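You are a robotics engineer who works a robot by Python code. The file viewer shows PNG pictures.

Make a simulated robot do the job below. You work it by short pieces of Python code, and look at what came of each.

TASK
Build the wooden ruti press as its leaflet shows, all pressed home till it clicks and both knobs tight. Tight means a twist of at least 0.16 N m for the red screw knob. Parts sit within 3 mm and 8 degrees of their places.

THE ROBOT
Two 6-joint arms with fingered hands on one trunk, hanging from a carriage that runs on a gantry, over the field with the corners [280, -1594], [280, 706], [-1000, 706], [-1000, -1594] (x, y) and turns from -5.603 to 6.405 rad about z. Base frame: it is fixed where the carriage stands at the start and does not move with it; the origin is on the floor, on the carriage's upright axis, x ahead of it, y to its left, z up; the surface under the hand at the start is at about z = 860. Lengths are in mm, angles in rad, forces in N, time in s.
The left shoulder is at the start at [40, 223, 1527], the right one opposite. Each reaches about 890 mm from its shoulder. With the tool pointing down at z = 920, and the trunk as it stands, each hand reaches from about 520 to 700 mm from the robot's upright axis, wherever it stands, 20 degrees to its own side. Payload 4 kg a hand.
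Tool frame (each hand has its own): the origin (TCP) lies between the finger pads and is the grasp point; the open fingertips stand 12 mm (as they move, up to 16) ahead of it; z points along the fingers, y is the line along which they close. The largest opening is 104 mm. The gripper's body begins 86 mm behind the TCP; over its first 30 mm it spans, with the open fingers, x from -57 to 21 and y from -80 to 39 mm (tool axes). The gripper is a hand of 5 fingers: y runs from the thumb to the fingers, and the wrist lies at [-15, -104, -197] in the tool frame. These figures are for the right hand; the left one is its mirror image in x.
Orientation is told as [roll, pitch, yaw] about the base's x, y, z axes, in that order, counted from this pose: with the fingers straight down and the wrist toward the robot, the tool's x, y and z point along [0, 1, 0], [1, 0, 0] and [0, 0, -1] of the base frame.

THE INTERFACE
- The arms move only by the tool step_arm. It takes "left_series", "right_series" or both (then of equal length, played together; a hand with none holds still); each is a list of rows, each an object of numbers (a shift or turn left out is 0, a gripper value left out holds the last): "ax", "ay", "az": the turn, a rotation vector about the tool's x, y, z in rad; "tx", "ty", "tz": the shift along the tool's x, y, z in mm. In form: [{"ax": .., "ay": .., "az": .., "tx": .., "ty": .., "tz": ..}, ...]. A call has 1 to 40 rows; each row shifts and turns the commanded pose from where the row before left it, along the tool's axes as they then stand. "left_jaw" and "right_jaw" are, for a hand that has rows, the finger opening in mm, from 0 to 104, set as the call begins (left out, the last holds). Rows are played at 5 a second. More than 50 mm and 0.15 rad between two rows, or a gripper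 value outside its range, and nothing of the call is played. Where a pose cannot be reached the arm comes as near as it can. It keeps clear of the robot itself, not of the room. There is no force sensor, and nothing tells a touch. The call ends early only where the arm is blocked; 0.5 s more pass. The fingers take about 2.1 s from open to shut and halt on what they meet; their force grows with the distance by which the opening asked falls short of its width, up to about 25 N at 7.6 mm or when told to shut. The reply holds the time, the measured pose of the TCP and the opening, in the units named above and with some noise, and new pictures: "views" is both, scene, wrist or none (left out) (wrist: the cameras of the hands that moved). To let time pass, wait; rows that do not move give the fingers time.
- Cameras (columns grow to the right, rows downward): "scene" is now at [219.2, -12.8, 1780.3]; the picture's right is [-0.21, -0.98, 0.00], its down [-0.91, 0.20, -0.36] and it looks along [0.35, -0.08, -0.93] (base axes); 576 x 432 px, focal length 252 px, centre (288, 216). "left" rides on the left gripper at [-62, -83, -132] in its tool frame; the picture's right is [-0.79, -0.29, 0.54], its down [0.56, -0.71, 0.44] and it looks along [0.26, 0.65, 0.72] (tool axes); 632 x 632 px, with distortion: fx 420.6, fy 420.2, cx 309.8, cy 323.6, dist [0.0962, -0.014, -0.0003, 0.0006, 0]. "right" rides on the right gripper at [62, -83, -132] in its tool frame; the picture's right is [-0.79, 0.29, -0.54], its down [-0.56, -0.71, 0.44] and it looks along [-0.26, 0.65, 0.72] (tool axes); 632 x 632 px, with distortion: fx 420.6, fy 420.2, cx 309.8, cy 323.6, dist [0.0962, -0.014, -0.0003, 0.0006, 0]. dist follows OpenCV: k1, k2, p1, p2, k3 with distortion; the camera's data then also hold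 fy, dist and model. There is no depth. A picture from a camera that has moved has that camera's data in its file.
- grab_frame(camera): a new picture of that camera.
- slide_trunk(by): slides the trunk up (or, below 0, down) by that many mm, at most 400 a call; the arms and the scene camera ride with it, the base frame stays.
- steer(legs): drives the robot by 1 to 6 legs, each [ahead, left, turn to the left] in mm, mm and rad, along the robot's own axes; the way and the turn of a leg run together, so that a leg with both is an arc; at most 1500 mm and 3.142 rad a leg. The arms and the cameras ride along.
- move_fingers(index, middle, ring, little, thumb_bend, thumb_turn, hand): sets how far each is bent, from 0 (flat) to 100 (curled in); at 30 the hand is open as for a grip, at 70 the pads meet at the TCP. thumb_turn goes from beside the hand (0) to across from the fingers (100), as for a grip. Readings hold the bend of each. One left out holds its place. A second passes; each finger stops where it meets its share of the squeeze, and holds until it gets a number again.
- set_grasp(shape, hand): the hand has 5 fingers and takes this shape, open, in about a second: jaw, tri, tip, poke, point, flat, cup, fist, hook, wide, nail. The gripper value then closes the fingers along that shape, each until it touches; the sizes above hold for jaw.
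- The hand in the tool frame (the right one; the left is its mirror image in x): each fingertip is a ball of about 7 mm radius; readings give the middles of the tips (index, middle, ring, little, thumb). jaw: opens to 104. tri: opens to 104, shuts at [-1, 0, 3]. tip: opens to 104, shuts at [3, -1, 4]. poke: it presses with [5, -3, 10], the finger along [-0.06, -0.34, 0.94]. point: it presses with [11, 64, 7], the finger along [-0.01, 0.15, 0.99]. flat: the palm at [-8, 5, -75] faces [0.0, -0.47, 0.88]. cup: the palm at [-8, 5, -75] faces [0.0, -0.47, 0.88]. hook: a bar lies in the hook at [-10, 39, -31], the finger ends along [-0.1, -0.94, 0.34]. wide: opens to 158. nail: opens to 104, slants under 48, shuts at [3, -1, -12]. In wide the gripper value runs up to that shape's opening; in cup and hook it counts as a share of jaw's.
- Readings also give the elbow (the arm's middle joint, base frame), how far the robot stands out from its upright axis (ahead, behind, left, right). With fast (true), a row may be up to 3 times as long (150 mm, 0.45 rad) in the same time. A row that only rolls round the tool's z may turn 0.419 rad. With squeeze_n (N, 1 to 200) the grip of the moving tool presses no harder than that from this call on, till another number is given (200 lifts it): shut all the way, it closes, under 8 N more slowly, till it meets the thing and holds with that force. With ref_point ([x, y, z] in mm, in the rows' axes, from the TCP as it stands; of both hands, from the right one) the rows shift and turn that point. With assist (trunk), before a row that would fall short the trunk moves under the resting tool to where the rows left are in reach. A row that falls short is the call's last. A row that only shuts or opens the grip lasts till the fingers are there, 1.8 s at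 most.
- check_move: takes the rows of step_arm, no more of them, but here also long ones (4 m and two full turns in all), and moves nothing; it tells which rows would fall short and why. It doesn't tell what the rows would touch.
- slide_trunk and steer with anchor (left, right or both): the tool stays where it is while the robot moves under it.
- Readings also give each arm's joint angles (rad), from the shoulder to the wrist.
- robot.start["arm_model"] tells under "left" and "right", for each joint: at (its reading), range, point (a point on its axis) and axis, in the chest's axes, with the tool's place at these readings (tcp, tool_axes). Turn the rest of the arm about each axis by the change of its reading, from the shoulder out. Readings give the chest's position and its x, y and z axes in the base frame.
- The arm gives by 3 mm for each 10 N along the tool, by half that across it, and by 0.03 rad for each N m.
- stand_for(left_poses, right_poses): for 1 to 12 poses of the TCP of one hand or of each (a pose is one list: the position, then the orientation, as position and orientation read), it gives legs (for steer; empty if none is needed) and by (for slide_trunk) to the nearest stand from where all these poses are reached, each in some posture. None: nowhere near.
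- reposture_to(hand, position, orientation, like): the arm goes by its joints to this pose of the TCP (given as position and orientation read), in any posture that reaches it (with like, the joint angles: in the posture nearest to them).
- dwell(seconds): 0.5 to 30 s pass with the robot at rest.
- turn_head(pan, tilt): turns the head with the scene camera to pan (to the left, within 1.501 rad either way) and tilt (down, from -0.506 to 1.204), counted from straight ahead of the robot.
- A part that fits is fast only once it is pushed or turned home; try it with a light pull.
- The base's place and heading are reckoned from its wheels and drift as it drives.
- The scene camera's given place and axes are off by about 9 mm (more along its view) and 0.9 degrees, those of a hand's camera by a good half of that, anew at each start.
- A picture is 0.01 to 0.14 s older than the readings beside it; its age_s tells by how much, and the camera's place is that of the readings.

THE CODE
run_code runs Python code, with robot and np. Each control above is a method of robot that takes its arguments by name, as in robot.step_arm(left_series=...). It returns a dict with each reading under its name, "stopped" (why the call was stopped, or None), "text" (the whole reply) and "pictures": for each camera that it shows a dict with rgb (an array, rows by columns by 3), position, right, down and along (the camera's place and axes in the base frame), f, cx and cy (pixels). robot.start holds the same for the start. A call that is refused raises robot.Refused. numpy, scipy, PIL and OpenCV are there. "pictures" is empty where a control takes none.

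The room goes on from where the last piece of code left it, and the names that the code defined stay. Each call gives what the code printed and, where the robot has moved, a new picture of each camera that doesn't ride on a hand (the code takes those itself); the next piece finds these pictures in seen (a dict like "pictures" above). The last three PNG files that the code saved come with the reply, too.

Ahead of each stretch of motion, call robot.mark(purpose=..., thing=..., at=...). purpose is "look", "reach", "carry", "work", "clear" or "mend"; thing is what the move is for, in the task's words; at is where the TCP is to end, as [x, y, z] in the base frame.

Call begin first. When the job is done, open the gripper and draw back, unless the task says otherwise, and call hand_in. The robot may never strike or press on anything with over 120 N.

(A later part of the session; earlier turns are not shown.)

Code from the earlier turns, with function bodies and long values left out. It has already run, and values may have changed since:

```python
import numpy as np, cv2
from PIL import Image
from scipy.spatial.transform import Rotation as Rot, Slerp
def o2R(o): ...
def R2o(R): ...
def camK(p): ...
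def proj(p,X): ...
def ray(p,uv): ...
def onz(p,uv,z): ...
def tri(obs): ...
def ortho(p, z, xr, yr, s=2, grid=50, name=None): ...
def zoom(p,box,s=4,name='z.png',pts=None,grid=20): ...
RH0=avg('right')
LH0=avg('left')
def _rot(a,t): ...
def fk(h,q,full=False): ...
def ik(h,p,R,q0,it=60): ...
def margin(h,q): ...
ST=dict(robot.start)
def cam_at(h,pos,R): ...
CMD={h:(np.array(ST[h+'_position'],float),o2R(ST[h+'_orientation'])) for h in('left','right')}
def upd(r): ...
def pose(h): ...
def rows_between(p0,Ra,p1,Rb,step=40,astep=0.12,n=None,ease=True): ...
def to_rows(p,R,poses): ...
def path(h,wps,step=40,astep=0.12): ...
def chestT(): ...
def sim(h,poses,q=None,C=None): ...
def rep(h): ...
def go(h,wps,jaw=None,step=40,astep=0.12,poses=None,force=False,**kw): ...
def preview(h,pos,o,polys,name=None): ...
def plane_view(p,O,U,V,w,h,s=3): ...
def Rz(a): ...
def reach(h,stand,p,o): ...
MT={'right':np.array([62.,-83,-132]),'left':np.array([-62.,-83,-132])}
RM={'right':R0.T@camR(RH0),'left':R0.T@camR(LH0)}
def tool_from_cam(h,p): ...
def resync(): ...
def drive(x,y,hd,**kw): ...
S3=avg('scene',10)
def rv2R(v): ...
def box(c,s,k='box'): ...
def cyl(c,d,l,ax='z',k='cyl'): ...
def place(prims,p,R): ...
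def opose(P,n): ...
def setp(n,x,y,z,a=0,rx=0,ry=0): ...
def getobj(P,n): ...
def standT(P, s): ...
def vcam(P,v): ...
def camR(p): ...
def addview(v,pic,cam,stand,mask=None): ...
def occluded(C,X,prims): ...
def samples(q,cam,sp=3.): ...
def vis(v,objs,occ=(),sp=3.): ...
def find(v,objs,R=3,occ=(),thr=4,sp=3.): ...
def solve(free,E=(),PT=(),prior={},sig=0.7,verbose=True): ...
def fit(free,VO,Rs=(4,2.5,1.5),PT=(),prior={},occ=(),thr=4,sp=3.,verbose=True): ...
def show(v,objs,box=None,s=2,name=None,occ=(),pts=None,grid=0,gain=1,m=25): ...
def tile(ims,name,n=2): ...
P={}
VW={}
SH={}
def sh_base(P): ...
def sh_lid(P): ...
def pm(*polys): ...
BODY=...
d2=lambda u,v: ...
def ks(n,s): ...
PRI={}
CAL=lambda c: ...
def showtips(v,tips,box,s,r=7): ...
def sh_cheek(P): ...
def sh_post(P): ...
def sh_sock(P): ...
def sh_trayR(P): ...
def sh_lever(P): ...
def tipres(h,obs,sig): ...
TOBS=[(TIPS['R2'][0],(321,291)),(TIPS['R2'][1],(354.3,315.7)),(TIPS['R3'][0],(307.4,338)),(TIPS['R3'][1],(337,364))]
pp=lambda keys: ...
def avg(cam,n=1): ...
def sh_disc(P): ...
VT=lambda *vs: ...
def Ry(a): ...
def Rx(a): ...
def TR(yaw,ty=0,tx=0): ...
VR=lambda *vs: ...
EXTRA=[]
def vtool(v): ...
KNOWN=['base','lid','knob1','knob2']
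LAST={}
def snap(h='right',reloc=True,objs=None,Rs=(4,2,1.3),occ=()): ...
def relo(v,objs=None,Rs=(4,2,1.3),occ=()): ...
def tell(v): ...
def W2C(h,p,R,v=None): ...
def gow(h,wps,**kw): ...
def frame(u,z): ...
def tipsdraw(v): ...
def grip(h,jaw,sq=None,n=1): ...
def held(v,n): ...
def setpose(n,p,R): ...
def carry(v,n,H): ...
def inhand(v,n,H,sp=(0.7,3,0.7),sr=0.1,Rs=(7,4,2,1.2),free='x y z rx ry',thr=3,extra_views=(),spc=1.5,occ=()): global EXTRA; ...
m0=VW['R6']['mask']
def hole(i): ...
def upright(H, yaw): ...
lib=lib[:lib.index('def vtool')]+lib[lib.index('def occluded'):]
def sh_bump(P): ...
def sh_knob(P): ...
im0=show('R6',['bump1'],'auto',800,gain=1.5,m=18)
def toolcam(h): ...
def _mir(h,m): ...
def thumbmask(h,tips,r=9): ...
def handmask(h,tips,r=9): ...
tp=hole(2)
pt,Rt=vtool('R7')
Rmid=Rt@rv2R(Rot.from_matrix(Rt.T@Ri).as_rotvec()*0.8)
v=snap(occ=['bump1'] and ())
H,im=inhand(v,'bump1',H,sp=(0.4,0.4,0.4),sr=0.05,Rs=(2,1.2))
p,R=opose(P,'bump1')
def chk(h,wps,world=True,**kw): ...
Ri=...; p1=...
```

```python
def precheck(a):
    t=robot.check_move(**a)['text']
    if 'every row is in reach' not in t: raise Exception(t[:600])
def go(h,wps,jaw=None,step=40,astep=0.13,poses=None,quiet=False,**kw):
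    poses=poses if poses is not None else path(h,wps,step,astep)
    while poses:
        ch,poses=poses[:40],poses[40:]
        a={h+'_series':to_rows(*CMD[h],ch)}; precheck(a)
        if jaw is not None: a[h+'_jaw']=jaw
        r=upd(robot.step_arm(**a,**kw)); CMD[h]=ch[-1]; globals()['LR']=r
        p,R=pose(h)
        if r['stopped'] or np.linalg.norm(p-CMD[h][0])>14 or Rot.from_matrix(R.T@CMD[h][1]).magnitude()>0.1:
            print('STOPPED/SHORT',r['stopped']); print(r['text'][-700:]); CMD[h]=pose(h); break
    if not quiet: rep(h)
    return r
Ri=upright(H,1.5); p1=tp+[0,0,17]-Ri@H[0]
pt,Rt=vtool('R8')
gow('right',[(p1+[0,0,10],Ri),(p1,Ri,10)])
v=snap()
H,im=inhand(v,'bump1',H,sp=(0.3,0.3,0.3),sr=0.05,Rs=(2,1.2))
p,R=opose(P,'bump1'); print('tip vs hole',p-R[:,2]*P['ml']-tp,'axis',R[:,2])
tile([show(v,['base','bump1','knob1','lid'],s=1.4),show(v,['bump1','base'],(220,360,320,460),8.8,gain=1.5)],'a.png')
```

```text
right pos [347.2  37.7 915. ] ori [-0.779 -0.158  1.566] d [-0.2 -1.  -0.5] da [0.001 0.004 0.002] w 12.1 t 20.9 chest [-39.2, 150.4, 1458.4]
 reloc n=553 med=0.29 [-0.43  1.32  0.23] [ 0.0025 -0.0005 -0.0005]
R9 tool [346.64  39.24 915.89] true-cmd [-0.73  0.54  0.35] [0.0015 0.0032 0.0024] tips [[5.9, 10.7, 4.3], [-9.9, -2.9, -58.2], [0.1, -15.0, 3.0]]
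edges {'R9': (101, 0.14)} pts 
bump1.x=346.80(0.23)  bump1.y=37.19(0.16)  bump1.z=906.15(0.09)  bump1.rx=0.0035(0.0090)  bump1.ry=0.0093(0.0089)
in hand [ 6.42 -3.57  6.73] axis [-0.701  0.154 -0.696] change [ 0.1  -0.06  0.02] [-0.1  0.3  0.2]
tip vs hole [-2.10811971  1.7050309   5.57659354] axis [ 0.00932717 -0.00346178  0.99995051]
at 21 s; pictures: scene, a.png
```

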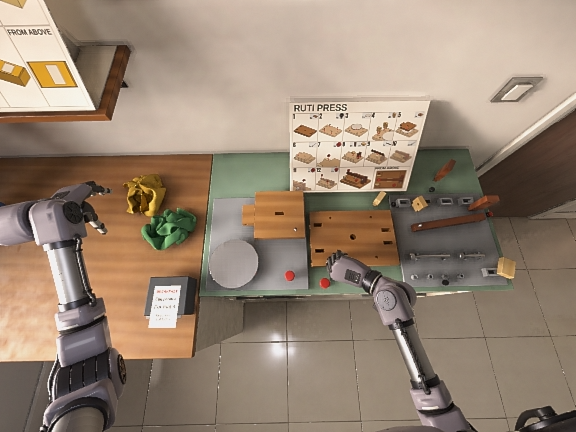

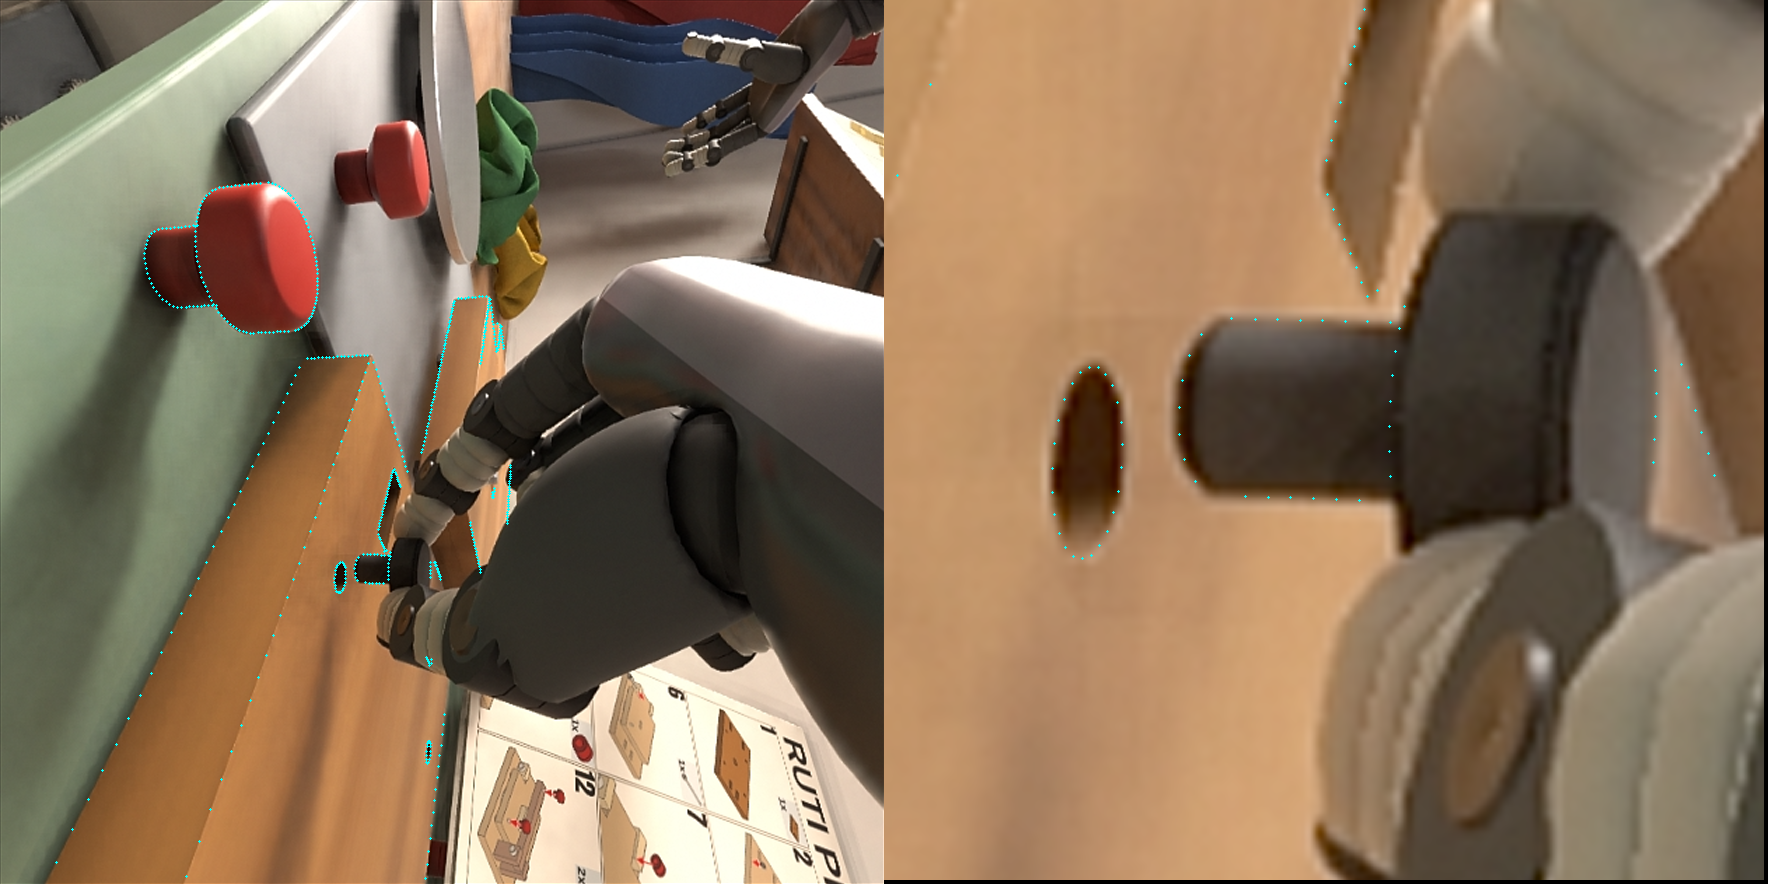

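```python
def recal(h,VS,objs,extra=(),tips=True,Rs=(2,1.3),verbose=True,VOx={}):
    global EXTRA
    for v in VS:
        for i in range(3): PRI[v+'.r%d'%i]=(0,0.0018); PRI[v+'.t%d'%i]=(0,0.8)
    EXTRA=[tipres(h,TOBS,2.5)] if tips else []
    f=CAL(h)+VT(*VS)+VR(*VS)+list(extra)
    try: fit(f,{v:objs+VOx.get(v,[]) for v in VS},Rs=Rs,prior=PRI,sp=4,verbose=False)
    finally: EXTRA=[]
    pp(CAL(h)+list(extra)); print({v:np.round([P[k] for k in VT(v)],1).tolist() for v in VS})
for v in('R4','R5','R6','R7','R8','R9'): VW[v]['mask']=handmask('right',VW[v]['tips'])
VW['R9']['mask'][330:440,250:380]|=np.uint8(1); VW['R9']['mask'][392:432,232:252]=0
ex=ks('base','x y z a')+ks('lid','x y z a')+ks('st0','x y a')+ks('knob1','x y z')+ks('knob2','x y z')+'bt lt nl nh nd ns hd'.split()
VS=['R%d'%i for i in range(1,10)]
recal('right',VS,KNOWN,ex,tips=False); print(tipres('right',TOBS,1)(P))
H,im=inhand('R9','bump1',H,sp=(1.5,1.5,1.5),sr=0.05,Rs=(2,1.2)); print('head centre',H[0]+H[1][:,2]*4)
tp=hole(2); p,R=opose(P,'bump1'); print('tip vs hole',p-R[:,2]*P['ml']-tp,'axis',R[:,2])
zoom(VW['R9']['pic'],(280,572,360,632),12,'a.png',grid=10);
```

```text
right.t0=0.545  right.t1=1.01  right.t2=2.35  right.r0=-0.011  right.r1=0.005823  right.r2=-0.001879  base.x=420.19  base.y=-33.66  base.z=887.31  base.a=-0.002023  lid.x=505.72  lid.y=213.70  lid.z=902.83  lid.a=-0.005238  st0.x=-0.6274  st0.y=0.3077  st0.a=-0.0003699  knob1.x=270.79  knob1.y=71.03  knob1.z=859.38  knob2.x=295.27  knob2.y=182.02  knob2.z=867.47  bt=24.88  lt=23.30  nl=16.87  nh=14.84  nd=31.64  ns=17.58  hd=8.41
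{'R1': [-0.0, 0.0, 0.6], 'R2': [0.4, -0.7, -0.2], 'R3': [-0.7, 0.1, 0.6], 'R4': [-0.0, -0.4, -0.6], 'R5': [0.7, 0.3, 0.0], 'R6': [-0.8, 0.4, -0.2], 'R7': [0.0, 0.6, -0.3], 'R8': [0.9, -0.9, 0.3], 'R9': [-0.6, 0.5, -0.2]}
[[ 0.79095234 -0.17780574]
 [ 1.49179641 -0.86044314]
 [ 0.83467026  2.02266669]
 [ 3.3351702   0.3102523 ]]
edges {'R9': (104, 0.13)} pts 
bump1.x=347.11(0.65)  bump1.y=37.23(0.44)  bump1.z=904.59(0.23)  bump1.rx=0.0028(0.0089)  bump1.ry=0.0189(0.0097)
in hand [ 6.76 -2.72  7.7 ] axis [-0.707  0.154 -0.69 ] change [0.34 0.84 0.96] [0.  0.5 0.1]
head centre [ 3.92759024 -2.10967119  4.93522998]
tip vs hole [-3.43251707  0.77967447  6.06603769] axis [ 0.01887265 -0.00284923  0.99981784]
at 21 s; pictures: a.png
```

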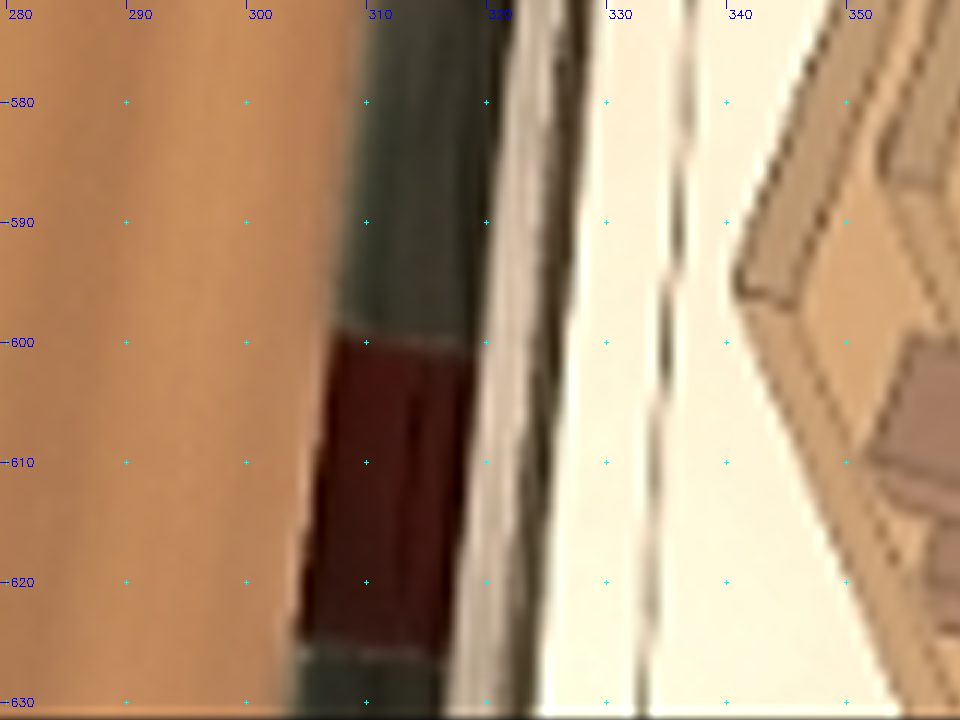

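```python
zb=860.
setp('bump1',263.9,24.6,868.2,0,1.12,0.334); m0=VW['R6']['mask']; VW['R6']['mask']=thumbmask('right',VW['R6']['tips'])
fit(ks('bump1','x y z rx ry')+['ml','mh','md','ms'],{v:['bump1'] for v in('R4','R5','R6')},Rs=(4,2,1.2),sp=1.5,thr=3); VW['R6']['mask']=m0
H6=held('R6','bump1'); print('R6 head',H6[0]+H6[1][:,2]*4)
Ha,im=inhand('R7','bump1',(H6[0]+[-0.3,-2.8,0],H6[1]),sp=(1,3,0.5),Rs=(3,2,1.2)); print('R7 head',Ha[0]+Ha[1][:,2]*4)
H,im=inhand('R9','bump1',Ha,sp=(0.6,0.4,0.4),sr=0.05,Rs=(2,1.2)); print('R9 head',H[0]+H[1][:,2]*4)
def partgoal(H,target,R,local=(0,0,0)): return np.array(target)-R@(H[0]+H[1]@np.array(local,float))
def level(R,H,up=(0,0,1)):
    a=R@H[1][:,2]; ax=np.cross(a,up); s=np.linalg.norm(ax); return rv2R(ax/s*np.arctan2(s,a@np.array(up)))@R if s>1e-9 else R
Ri=level(vtool('R9')[1],H); TIP=(0,0,-P['ml'])
robot.mark(purpose='work',thing='black bumper, into its hole',at=partgoal(H,tp,Ri).round().tolist())
gow('right',[(partgoal(H,tp+[0,0,2],Ri,TIP),Ri,3)])
v=snap(); VW[v]['mask'][330:440,255:380]=1
H,im=inhand(v,'bump1',H,sp=(0.3,0.3,0.3),sr=0.05,Rs=(2,1.2))
p,R=opose(P,'bump1'); print('tip vs hole',p-R[:,2]*P['ml']-tp,'axis',R[:,2])
show(v,['bump1','base'],(220,360,320,460),8.8,'a.png',gain=1.5);
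```

```text
edges {'R4': (82, 0.17), 'R5': (87, 0.17), 'R6': (132, 0.33)} pts 
bump1.x=263.95(0.10)  bump1.y=25.04(0.16)  bump1.z=868.07(0.16)  bump1.rx=1.1274(0.0158)  bump1.ry=0.3312(0.0204)  ml=11.12(0.26)  mh=8.28(0.27)  md=17.53(0.12)  ms=7.81(0.11)
R6 head [4.17914746 1.27226709 6.04326858]
edges {'R7': (107, 0.1)} pts 
bump1.x=267.60(0.25)  bump1.y=23.94(0.05)  bump1.z=912.30(0.45)  bump1.rx=1.1437(0.0091)  bump1.ry=0.3213(0.0108)
in hand [ 5.75 -2.07  8.84] axis [-0.695  0.181 -0.696] change [-0.87  0.19 -0.03] [-0.1  0.8  0.1]
R7 head [ 2.96955769 -1.35102381  6.05277057]
edges {'R9': (105, 0.16)} pts 
bump1.x=348.18(0.31)  bump1.y=37.96(0.21)  bump1.z=904.14(0.11)  bump1.rx=-0.0021(0.0086)  bump1.ry=0.0177(0.0089)
in hand [ 6.39 -2.07  8.85] axis [-0.706  0.158 -0.69 ] change [0.65 0.01 0.01] [-0.8  0.7  1. ]
R9 head [ 3.57055188 -1.43301228  6.08414247]
right pos [349.   36.4 911.3] ori [-0.8   -0.159  1.571] d [-0.3 -0.8 -0.5] da [-0.     0.001  0.004] w 12.1 t 21.6 chest [-39.2, 150.3, 1458.4]
 reloc n=552 med=0.28 [ 0.34  0.68 -0.64] [-0.0003  0.0004 -0.0002]
R10 tool [349.33  36.77 911.64] true-cmd [-0.   -0.43 -0.16] [-0.0017  0.0012  0.001 ] tips [[5.9, 10.7, 4.3], [-9.9, -2.9, -58.2], [0.1, -15.0, 3.0]]
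edges {'R10': (105, 0.13)} pts 
bump1.x=351.24(0.23)  bump1.y=36.43(0.16)  bump1.z=900.72(0.09)  bump1.rx=-0.0000(0.0087)  bump1.ry=-0.0038(0.0088)
in hand [ 6.36 -2.05  8.85] axis [-0.706  0.157 -0.691] change [-0.04  0.02  0.  ] [-0.1 -0.   0.1]
tip vs hole [ 0.95246625 -0.05539715  2.29932917] axis [-3.80150066e-03  3.39010552e-05  9.99992774e-01]
at 22 s; pictures: scene, a.png
```

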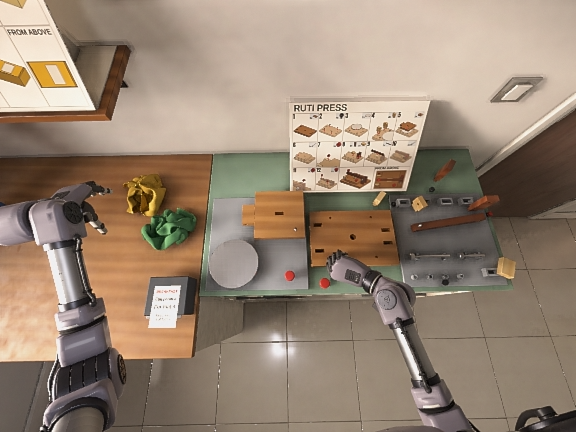

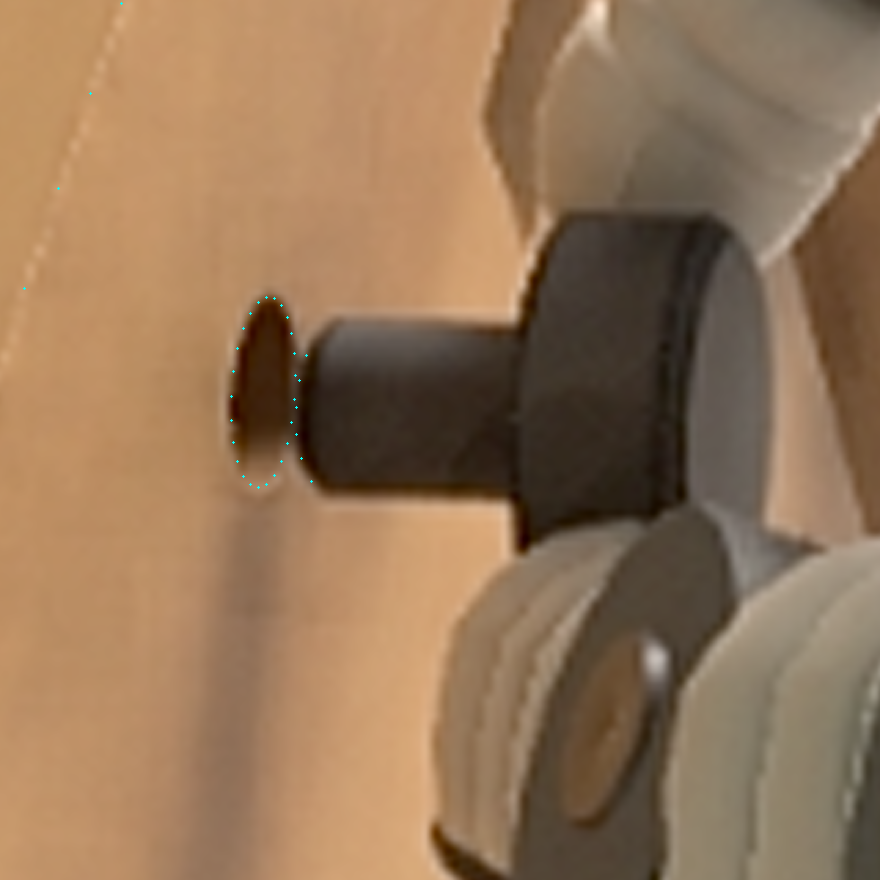

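```python
Ri=vtool(v)[1]
gow('right',[(partgoal(H,tp+[0.3,0,0.8],Ri,TIP),Ri,3),(partgoal(H,tp+[0.3,0,-5],Ri,TIP),Ri,2)])
def snapm(h='right',**k):
    v=snap(h,**k); return v
v=snap(); VW[v]['mask'][330:440,255:380]=1
H2,im=inhand(v,'bump1',H,sp=(0.5,0.5,0.5),sr=0.1,Rs=(3,2,1.2),occ=['base'])
p,R=opose(P,'bump1'); print('tip vs hole',p-R[:,2]*P['ml']-tp,'axis',R[:,2])
tile([im,show(v,['base'],(220,360,320,460),8,gain=1.5)],'a.png')
```

```text
right pos [349.5  36.4 903.2] ori [-0.8   -0.159  1.571] d [ 0.8 -0.9 -1.3] da [-0.     0.001  0.004] w 12.1 t 22.7 chest [-39.2, 150.3, 1458.4]
 reloc n=511 med=0.33 [-0.3   0.14  0.04] [-0.0015  0.0015  0.0004]
R11 tool [349.04  36.94 903.91] true-cmd [ 0.37 -0.31 -0.59] [-0.0011  0.0009  0.0017] tips [[5.9, 10.7, 4.3], [-9.9, -2.9, -58.2], [0.1, -15.0, 3.0]]
edges {'R11': (82, 0.14)} pts 
bump1.x=350.91(0.40)  bump1.y=36.75(0.27)  bump1.z=892.94(0.13)  bump1.rx=-0.0140(0.0120)  bump1.ry=0.0394(0.0105)
in hand [ 6.45 -1.91  8.86] axis [-0.734  0.171 -0.658] change [0.09 0.14 0.01] [ 0.9  2.5 -0.3]
tip vs hole [ 0.13737974  0.11309895 -5.47045495] axis [0.03942204 0.01396714 0.99912503]
at 23 s; pictures: scene, a.png
```

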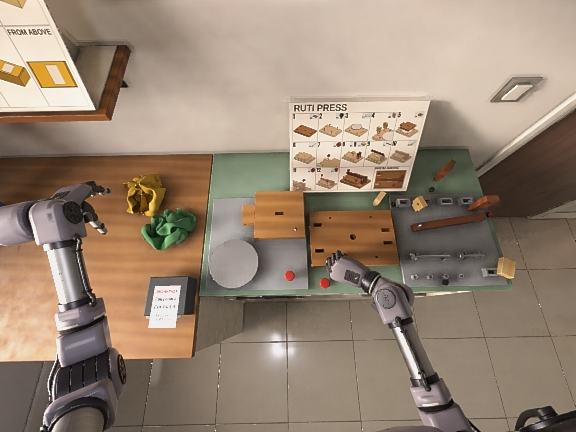

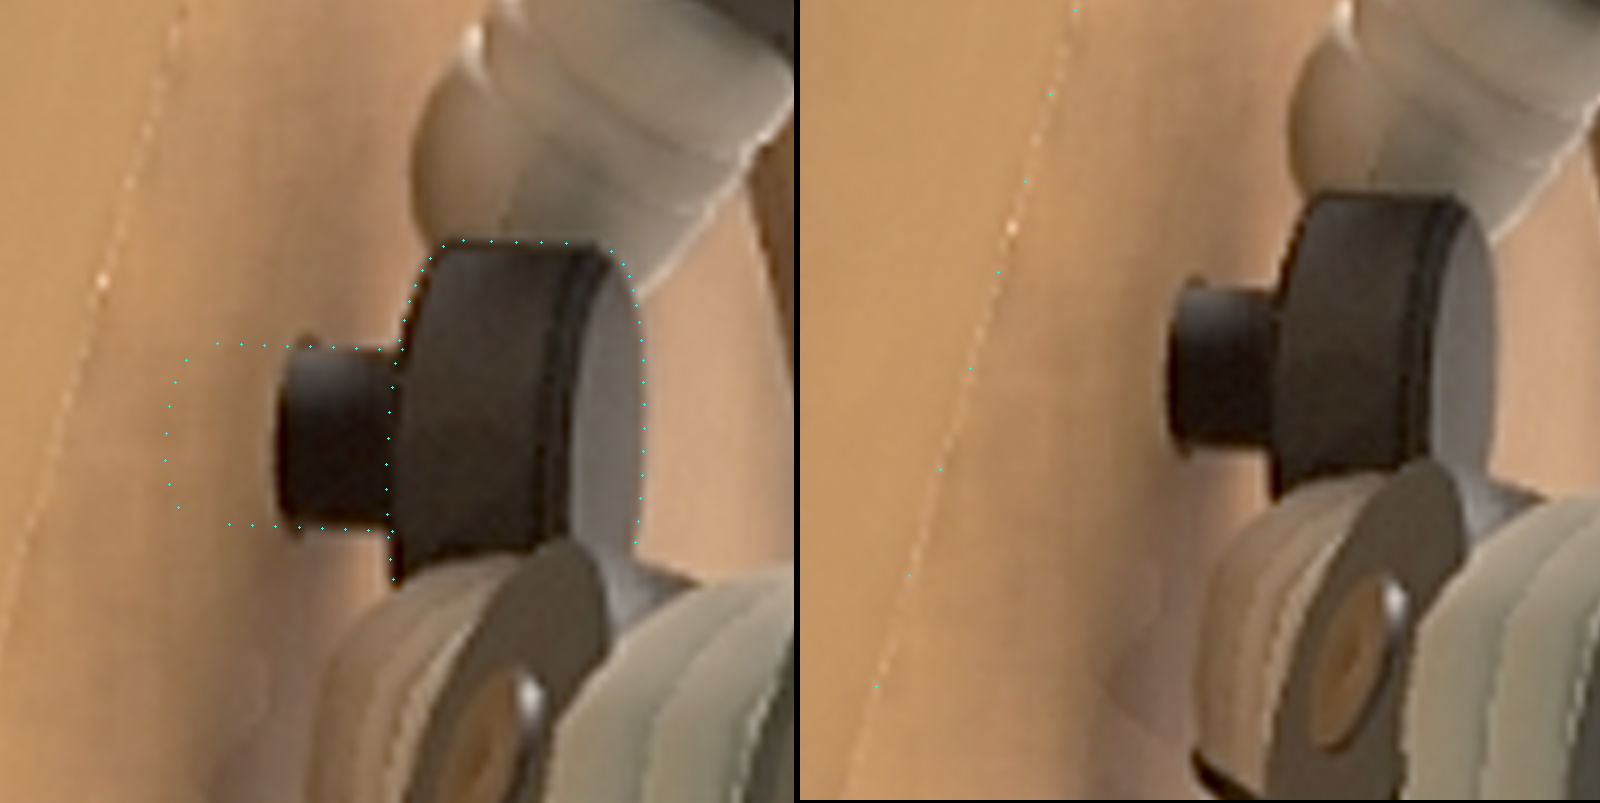

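```python
gow('right',[(partgoal(H,tp+[0.1,0,1.8],Ri),Ri,2)])
v=snap(); VW[v]['mask'][330:440,255:380]=1
H2,im=inhand(v,'bump1',H2,sp=(0.7,0.5,0.7),sr=0.1,Rs=(3,2,1.2),occ=['base'])
p,R=opose(P,'bump1'); print('shoulder vs hole',p-tp,'axis',R[:,2])
tile([im,show(v,['base'],(220,360,320,460),8,gain=1.5)],'a.png')
```

```text
right pos [347.2  36.9 901.1] ori [-0.804 -0.159  1.571] d [-1.  -0.2  0.5] da [ 0.001 -0.003  0.004] w 11.9 t 23.4 chest [-39.1, 150.4, 1458.5]
 reloc n=506 med=0.33 [-0.62  0.42 -0.57] [-0.0027  0.0005 -0.0004]
R12 tool [348.15  36.46 902.28] true-cmd [ 0.   -0.69  1.67] [ 0.0018 -0.0014  0.0028] tips [[6.2, 11.2, 4.2], [-9.9, -2.9, -58.2], [0.1, -15.0, 3.0]]
edges {'R12': (76, 0.14)} pts 
bump1.x=350.10(0.49)  bump1.y=36.32(0.34)  bump1.z=891.43(0.15)  bump1.rx=-0.0082(0.0127)  bump1.ry=-0.0062(0.0113)
in hand [ 6.33 -1.87  8.84] axis [-0.704  0.168 -0.69 ] change [-0.12  0.04 -0.03] [-0.4 -2.5 -0.1]
shoulder vs hole [-0.22830274 -0.16708877  4.12509892] axis [-0.00624795  0.00823009  0.99994661]
at 23 s; pictures: scene, a.png
```

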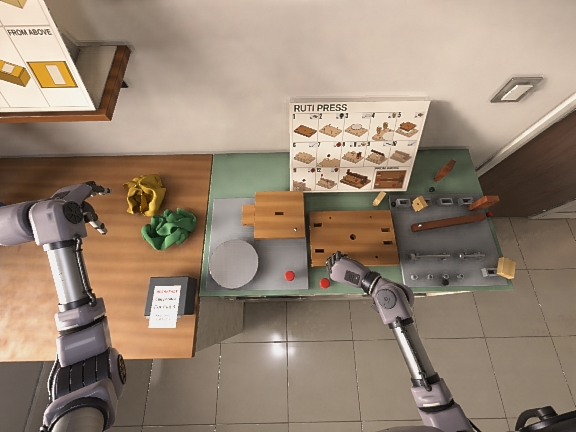

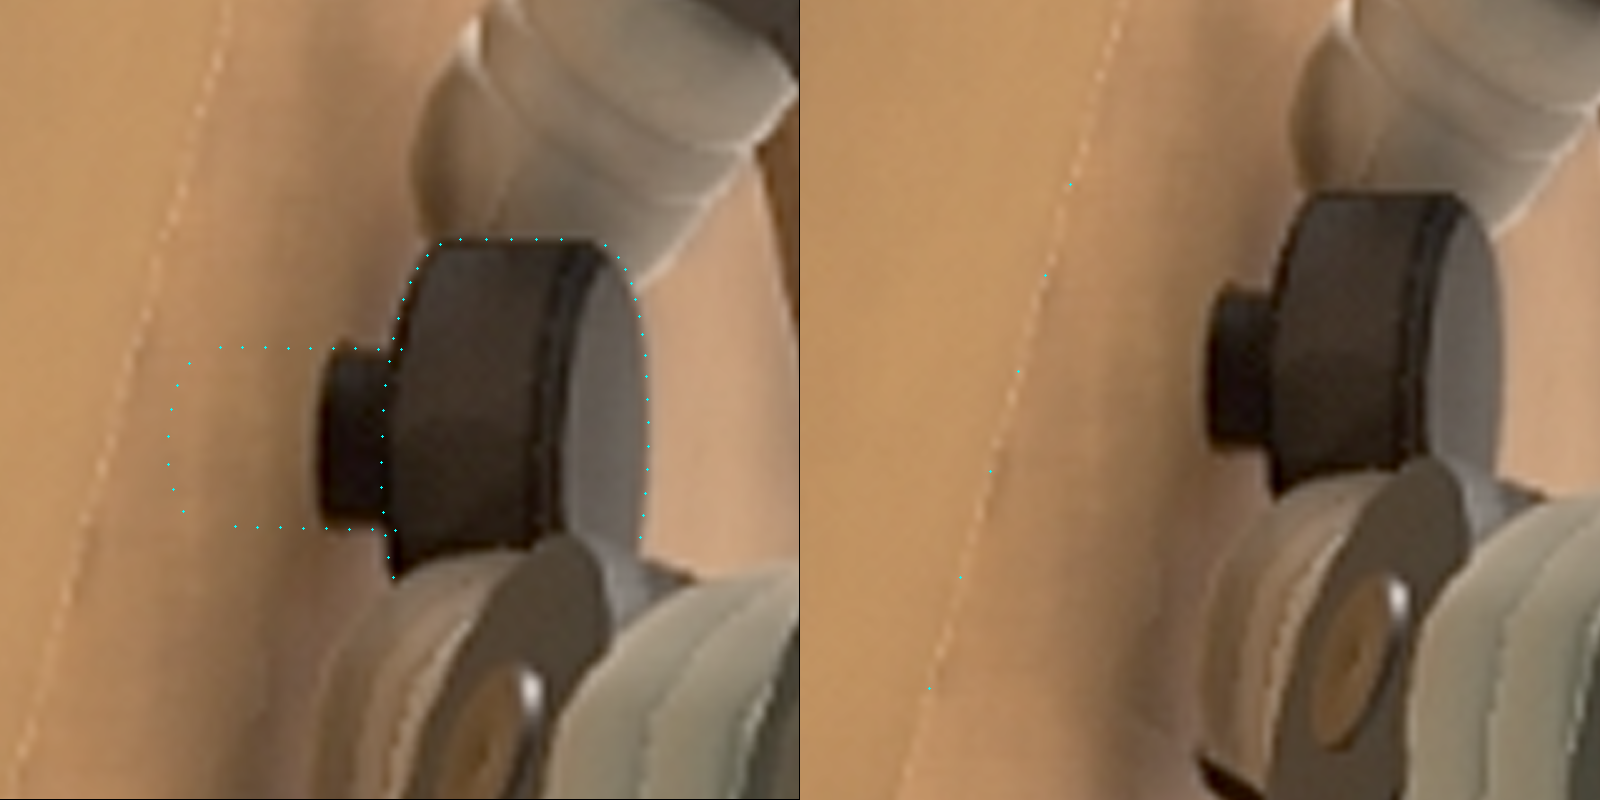

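```python
LAST['right']='R11'
pt,Rt=vtool('R12'); TC=np.array([2.5,-1.5,3.5])
robot.mark(purpose='work',thing='black bumper, press home',at=(tp+[0,0,15.5]-Ri@TC).round().tolist())
def hold(h,n=1): return [CMD[h]]*n
def wpath(h,wps,**k): return path(h,[(*W2C(h,w[0],w[1]),*w[2:]) for w in wps],**k)
go('right',None,jaw=26,poses=hold('right')+wpath('right',[(tp+[0,0,24]-Ri@TC,Ri,8)]),squeeze_n=200)
go('right',None,jaw=0,poses=hold('right')+wpath('right',[(tp+[0,0,19]-Ri@TC,Ri,5),(tp+[0,0,10.5]-Ri@TC,Ri,3)]))
v=snap(); pt,Rt=vtool(v); print('tips over board',(pt+VW[v]['tips'][[0,4]]@Rt.T-tp).round(1))
setp('bump1',*tp); VW[v]['mask']=thumbmask('right',VW[v]['tips'])
fit(['bump1.z'],{v:['bump1']},Rs=(6,3,1.5),occ=['base'],sp=1.5); print('gap',P['bump1.z']-tp[2])
show(v,['bump1'],(210,360,330,480),8,'a.png',gain=1.5,occ=['base']);
```

```text
right pos [348.3  37.1 913.9] ori [-0.799 -0.157  1.571] d [-0.9 -0.5 -2.4] da [-0.001  0.002  0.004] w 28.1 t 25.3 chest [-39.2, 150.3, 1458.3]
right pos [347.6  36.4 903.2] ori [-0.8   -0.156  1.57 ] d [-1.6 -1.2  0.4] da [-0.002  0.001  0.003] w 0.0 t 27.8 chest [-39.2, 150.1, 1458.4]
 reloc n=570 med=0.28 [0.67 0.01 0.57] [-0.0012 -0.0005 -0.0007]
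R13 tool [348.48  36.59 903.2 ] true-cmd [-0.72 -1.03  0.39] [-0.0018  0.0001  0.0018] tips [[4.0, -12.1, -2.8], [-9.2, -0.5, -54.7], [-4.7, 9.4, -2.6]]
tips over board [[ -6.7 -11.7  13.1]
 [ -0.4   8.6  22.5]]
edges {'R13': (53, 0.33)} pts 
bump1.z=887.33(0.07)
gap 0.0235245129829309
at 28 s; pictures: scene, a.png
```

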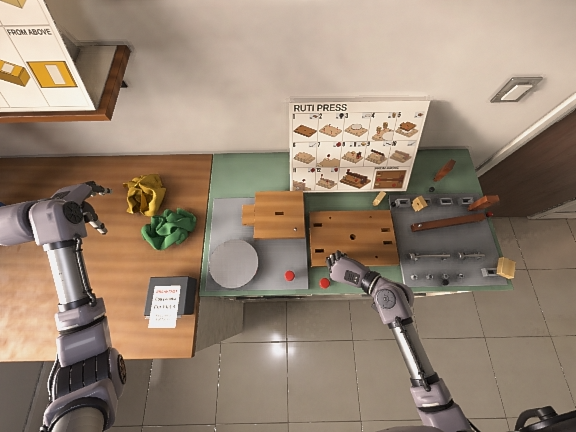

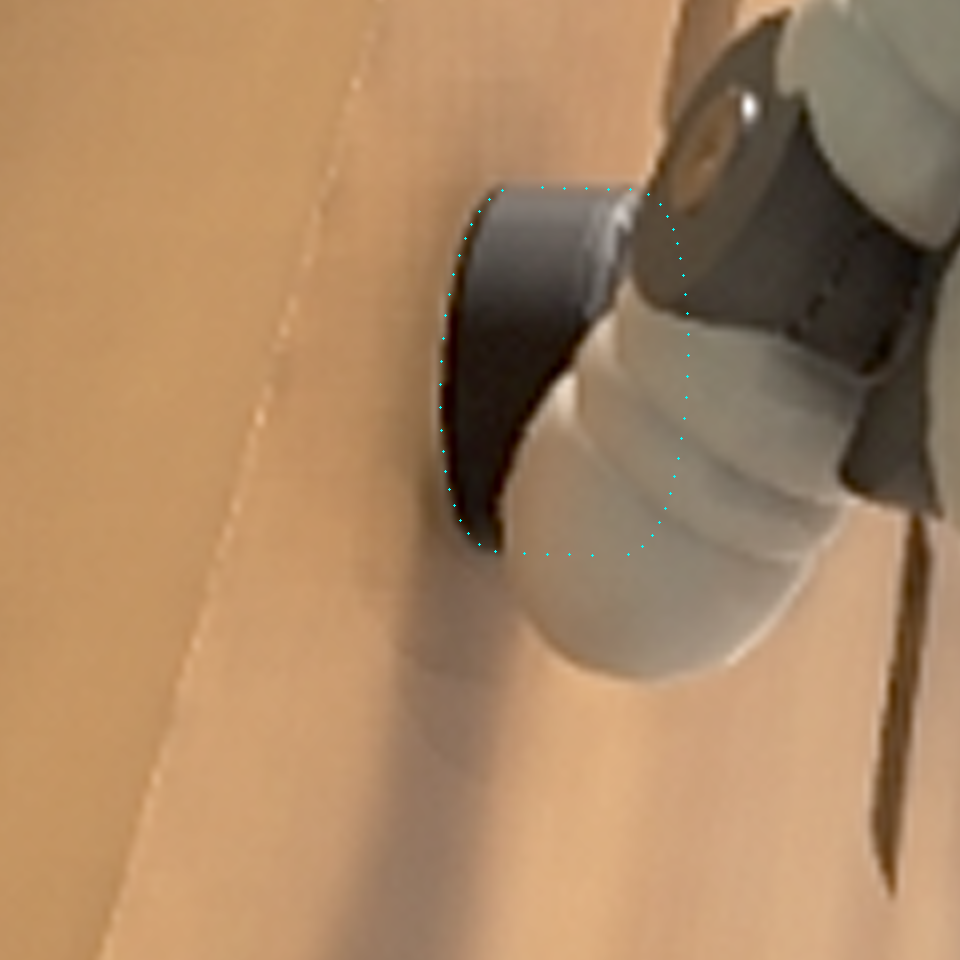

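```python
IX=np.array([6.6,20.7,5.3])
go('right',None,jaw=26,poses=wpath('right',[(tp+[0,0,24]-Ri@TC,Ri,14),(tp+[0,0,22]-Ri@IX,Ri,8)])+hold('right'),quiet=True)
print(ST['right_fingertips'])
IX=np.array(ST['right_fingertips'][0])
gow('right',[(tp+[0,0,9]-Ri@IX,Ri,3.5)])
v=snap(); pt,Rt=vtool(v); print('tips over board',(pt+VW[v]['tips'][[0,4]]@Rt.T-tp).round(1))
VW[v]['mask']=thumbmask('right',VW[v]['tips'])
fit(['bump1.z'],{v:['bump1']},Rs=(3,1.5),occ=['base'],sp=1.5); print('gap',P['bump1.z']-tp[2])
show(v,['bump1'],(200,310,380,530),5,'a.png',gain=1.5,occ=['base']);
```

```text
[[6.2, 19.0, 4.4], [-10.5, -4.2, -46.4], [-26.5, -6.6, -54.9], [-42.8, -9.9, -62.2], [-1.3, -21.1, 3.0]]
right pos [350.3  21.5 902.6] ori [-0.801 -0.164  1.57 ] d [-1.9  3.9  2.2] da [ 0.005 -0.001  0.003] w 29.7 t 31.1 chest [-38.7, 153.2, 1458.4]
 reloc n=573 med=0.29 [-0.96  1.19 -0.05] [0.0003 0.0006 0.0003]
R14 tool [351.21  21.03 902.84] true-cmd [-0.96  3.47  2.47] [ 0.0056 -0.0003  0.0033] tips [[8.0, 26.6, 5.2], [-10.5, -4.2, -46.4], [0.3, -20.9, 2.8]]
tips over board [[ -0.9  12.3  10.7]
 [  2.7 -35.7  10. ]]
edges {'R14': (88, 0.29)} pts 
bump1.z=886.92(0.06)
gap -0.3868324638683589
at 31 s; pictures: scene, a.png
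```

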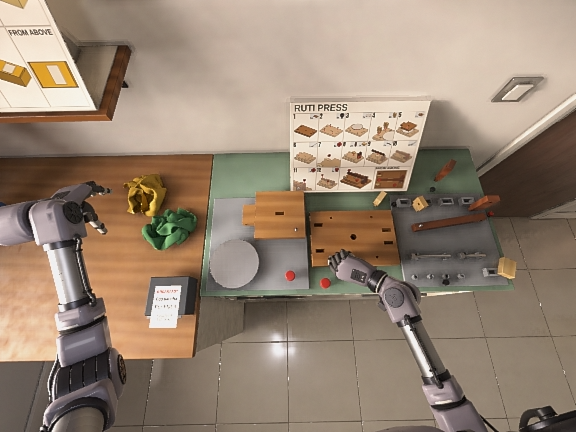

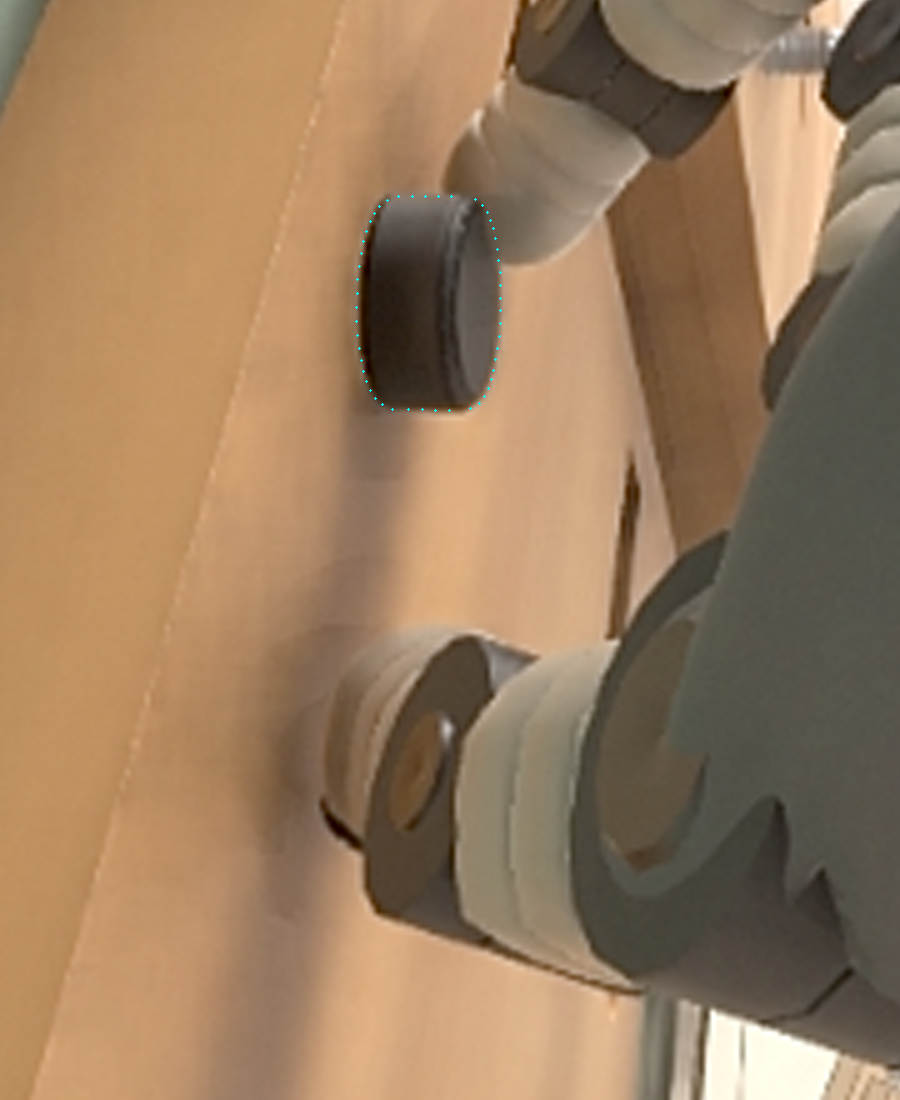

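```python
PC2=np.array([3.0,-2.0,3.7])
robot.mark(purpose='work',thing='black bumper, light pull to check',at=(tp+[0,0,8.5]-Ri@PC2).round().tolist())
gow('right',[(tp+[0,0,10]-Ri@PC2,Ri,10),(tp+[0,0,8.3]-Ri@PC2,Ri,3)])
grip('right',0,8)
v=snap(); pt,Rt=vtool(v); print('tips over board',(pt+VW[v]['tips'][[0,4]]@Rt.T-tp).round(1)); va=v
go('right',[(CMD['right'][0]+[0,0,3.5],None,2)])
v=snap(); pt,Rt=vtool(v); print('tips over board',(pt+VW[v]['tips'][[0,4]]@Rt.T-tp).round(1))
for w in(va,v):
    VW[w]['mask']=thumbmask('right',VW[w]['tips']); fit(['bump1.z'],{w:['bump1']},Rs=(6,3,1.5),occ=['base'],sp=1.5); print('gap',P['bump1.z']-tp[2])
setp('bump1',*tp)
tile([show(w,['bump1'],(220,340,340,480),6,gain=1.5,occ=['base']) for w in(va,v)],'a.png')
```

```text
right pos [352.6  34.1 901.6] ori [-0.8   -0.142  1.565] d [ 1.9 -0.2  3.5] da [-0.01 -0.   -0.  ] w 25.1 t 32.2 chest [-38.4, 151.6, 1457.7]
grip None 16.2 [[7.5, 14.8, 2.6], [-10.5, -4.2, -46.4], [-0.9, -12.8, 3.2]] t 32.9
 reloc n=530 med=0.33 [-0.72  0.5   0.36] [-0.001  -0.0004 -0.0007]
R15 tool [351.74  33.99 901.62] true-cmd [ 1.01 -0.26  3.5 ] [-0.0003  0.0004  0.0012] tips [[7.5, 14.8, 2.6], [-10.5, -4.2, -46.4], [-0.9, -12.8, 3.2]]
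tips over board [[ -1.9  13.2   9.4]
 [  4.3 -14.9  10.8]]
right pos [351.3  34.  901.6] ori [-0.799 -0.152  1.568] d [ 0.6 -0.3 -0. ] da [0.    0.001 0.003] w 15.3 t 33.9 chest [-38.5, 151.5, 1457.6]
 reloc n=518 med=0.33 [-0.83  1.62 -0.56] [-0.0024  0.0005  0.0023]
R16 tool [351.59  34.44 902.15] true-cmd [0.86 0.19 0.53] [0.0005 0.0013 0.0013] tips [[7.4, 13.8, 2.6], [-10.4, -3.9, -54.4], [-2.1, -8.3, 2.6]]
tips over board [[ -2.   12.7   9.9]
 [  4.5 -10.2  13.3]]
edges {'R15': (62, 0.18)} pts 
bump1.z=886.76(0.06)
gap -0.5496299726751204
edges {'R16': (50, 0.26)} pts 
bump1.z=886.73(0.08)
gap -0.5815346141315558
at 34 s; pictures: scene, a.png
```

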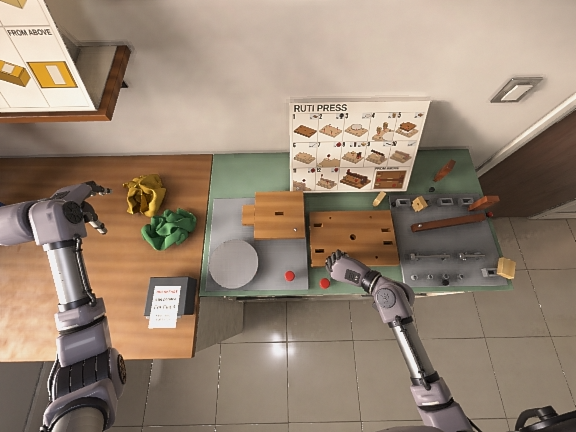

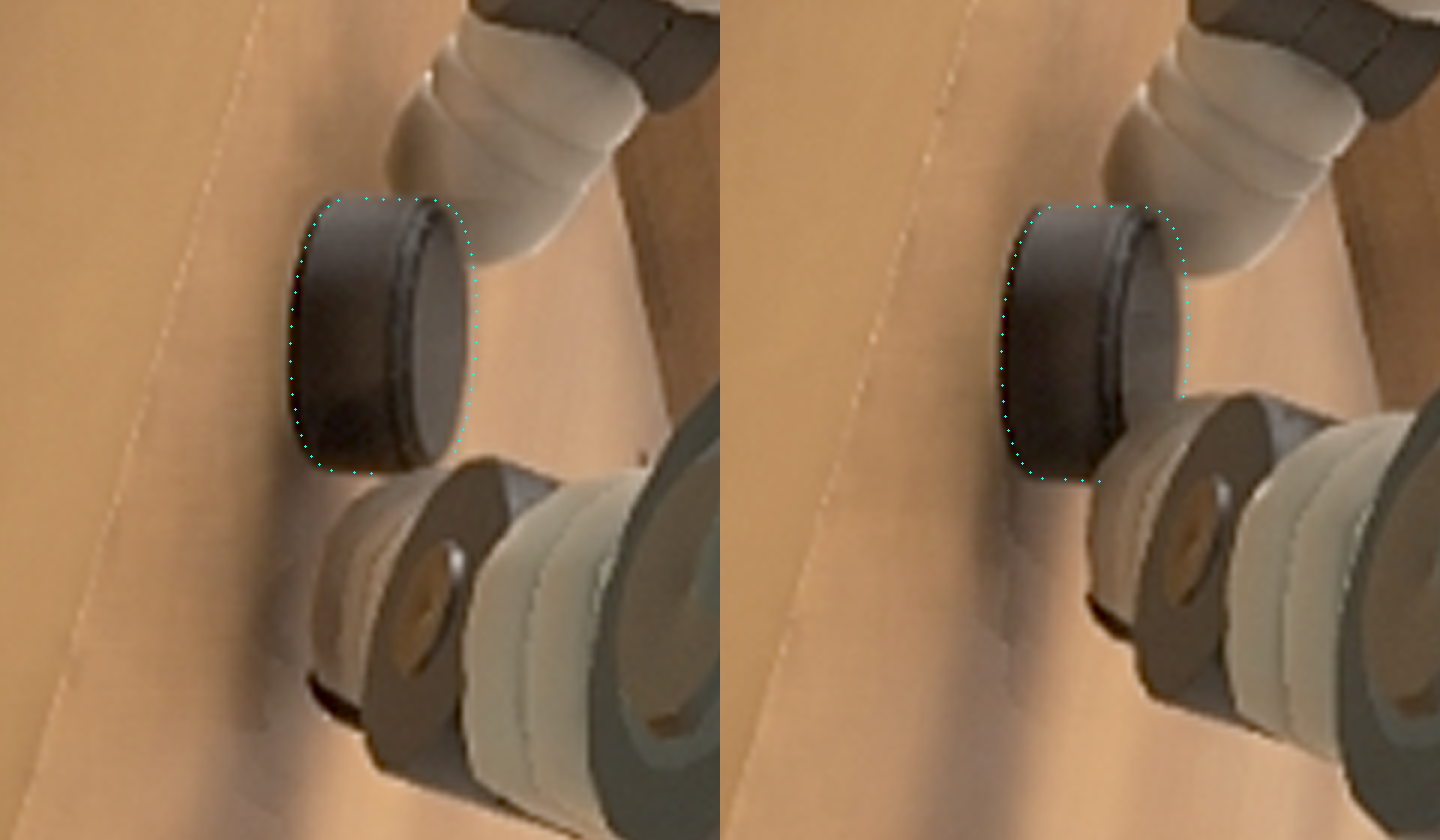

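```python
LAST['right']='R11'
robot.mark(purpose='clear',thing='first bumper',at=[335,10,950])
Xb=onz(vcam(P,'S3'),(445.3,283.2),886)[0]; print(Xb)
zoom(S3,(400,255,520,300),10,'b.png',grid=10)
Rb=TR(1.57)
pc,Rc=CMD['right']
ps=hold('right')+path('right',[(pc+[-3,0,22],None,22)])+rows_between(pc+[-3,0,22],Rc,np.array([Xb[0]+5,Xb[1]+10,975]),Rb,42,0.13)
print(sim('right',ps))
robot.mark(purpose='reach',thing='black bumper at the front of the right tray',at=[round(Xb[0]),round(Xb[1]),885])
go('right',None,jaw=44,poses=ps,squeeze_n=200)
upd(robot.set_grasp(shape='tri',hand='right'))
v=snap(reloc=False)
Image.fromarray(VW[v]['pic']['rgb']).resize((1264,1264),Image.LANCZOS).save('a.png')
```

```text
[ 261.86393195 -311.36500826  886.        ]
{'margin': np.float64(0.0), 'err': np.float64(76.0), 'jump': np.float64(0.76), 'q': array([-1.12,  1.84,  0.  ,  1.61,  2.86, -0.63, -2.43])}
Traceback (most recent call last):
  File "code41", line 11, in <module>
    go('right',None,jaw=44,poses=ps,squeeze_n=200)
    ~~^^^^^^^^^^^^^^^^^^^^^^^^^^^^^^^^^^^^^^^^^^^^
  File "code33", line 9, in go
    a={h+'_series':to_rows(*CMD[h],ch)}; precheck(a)
                                         ~~~~~~~~^^^
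  File "code33", line 4, in precheck
    if 'every row is in reach' not in t: raise Exception(t[:600])
                                         ^^^^^^^^^^^^^^^^^^^^^^^^
Exception: right hand would fall short: row 11, 12 (row 11: joint 4 at its end (1 is at the shoulder); short by 40.0 mm and 0.087 rad; the last pose is in reach with the trunk moved by 50.0 mm; with assist the robot looks for a place from which the rows are in reach)
right fingertips at the last pose, as now bent (base frame): [[259.0, -288.0, 973.0], [276.0, -306.0, 1030.0], [292.0, -309.0, 1038.0], [308.0, -312.0, 1043.0], [268.0, -310.0, 974.0]]
at 34 s; pictures: scene, b.png
```

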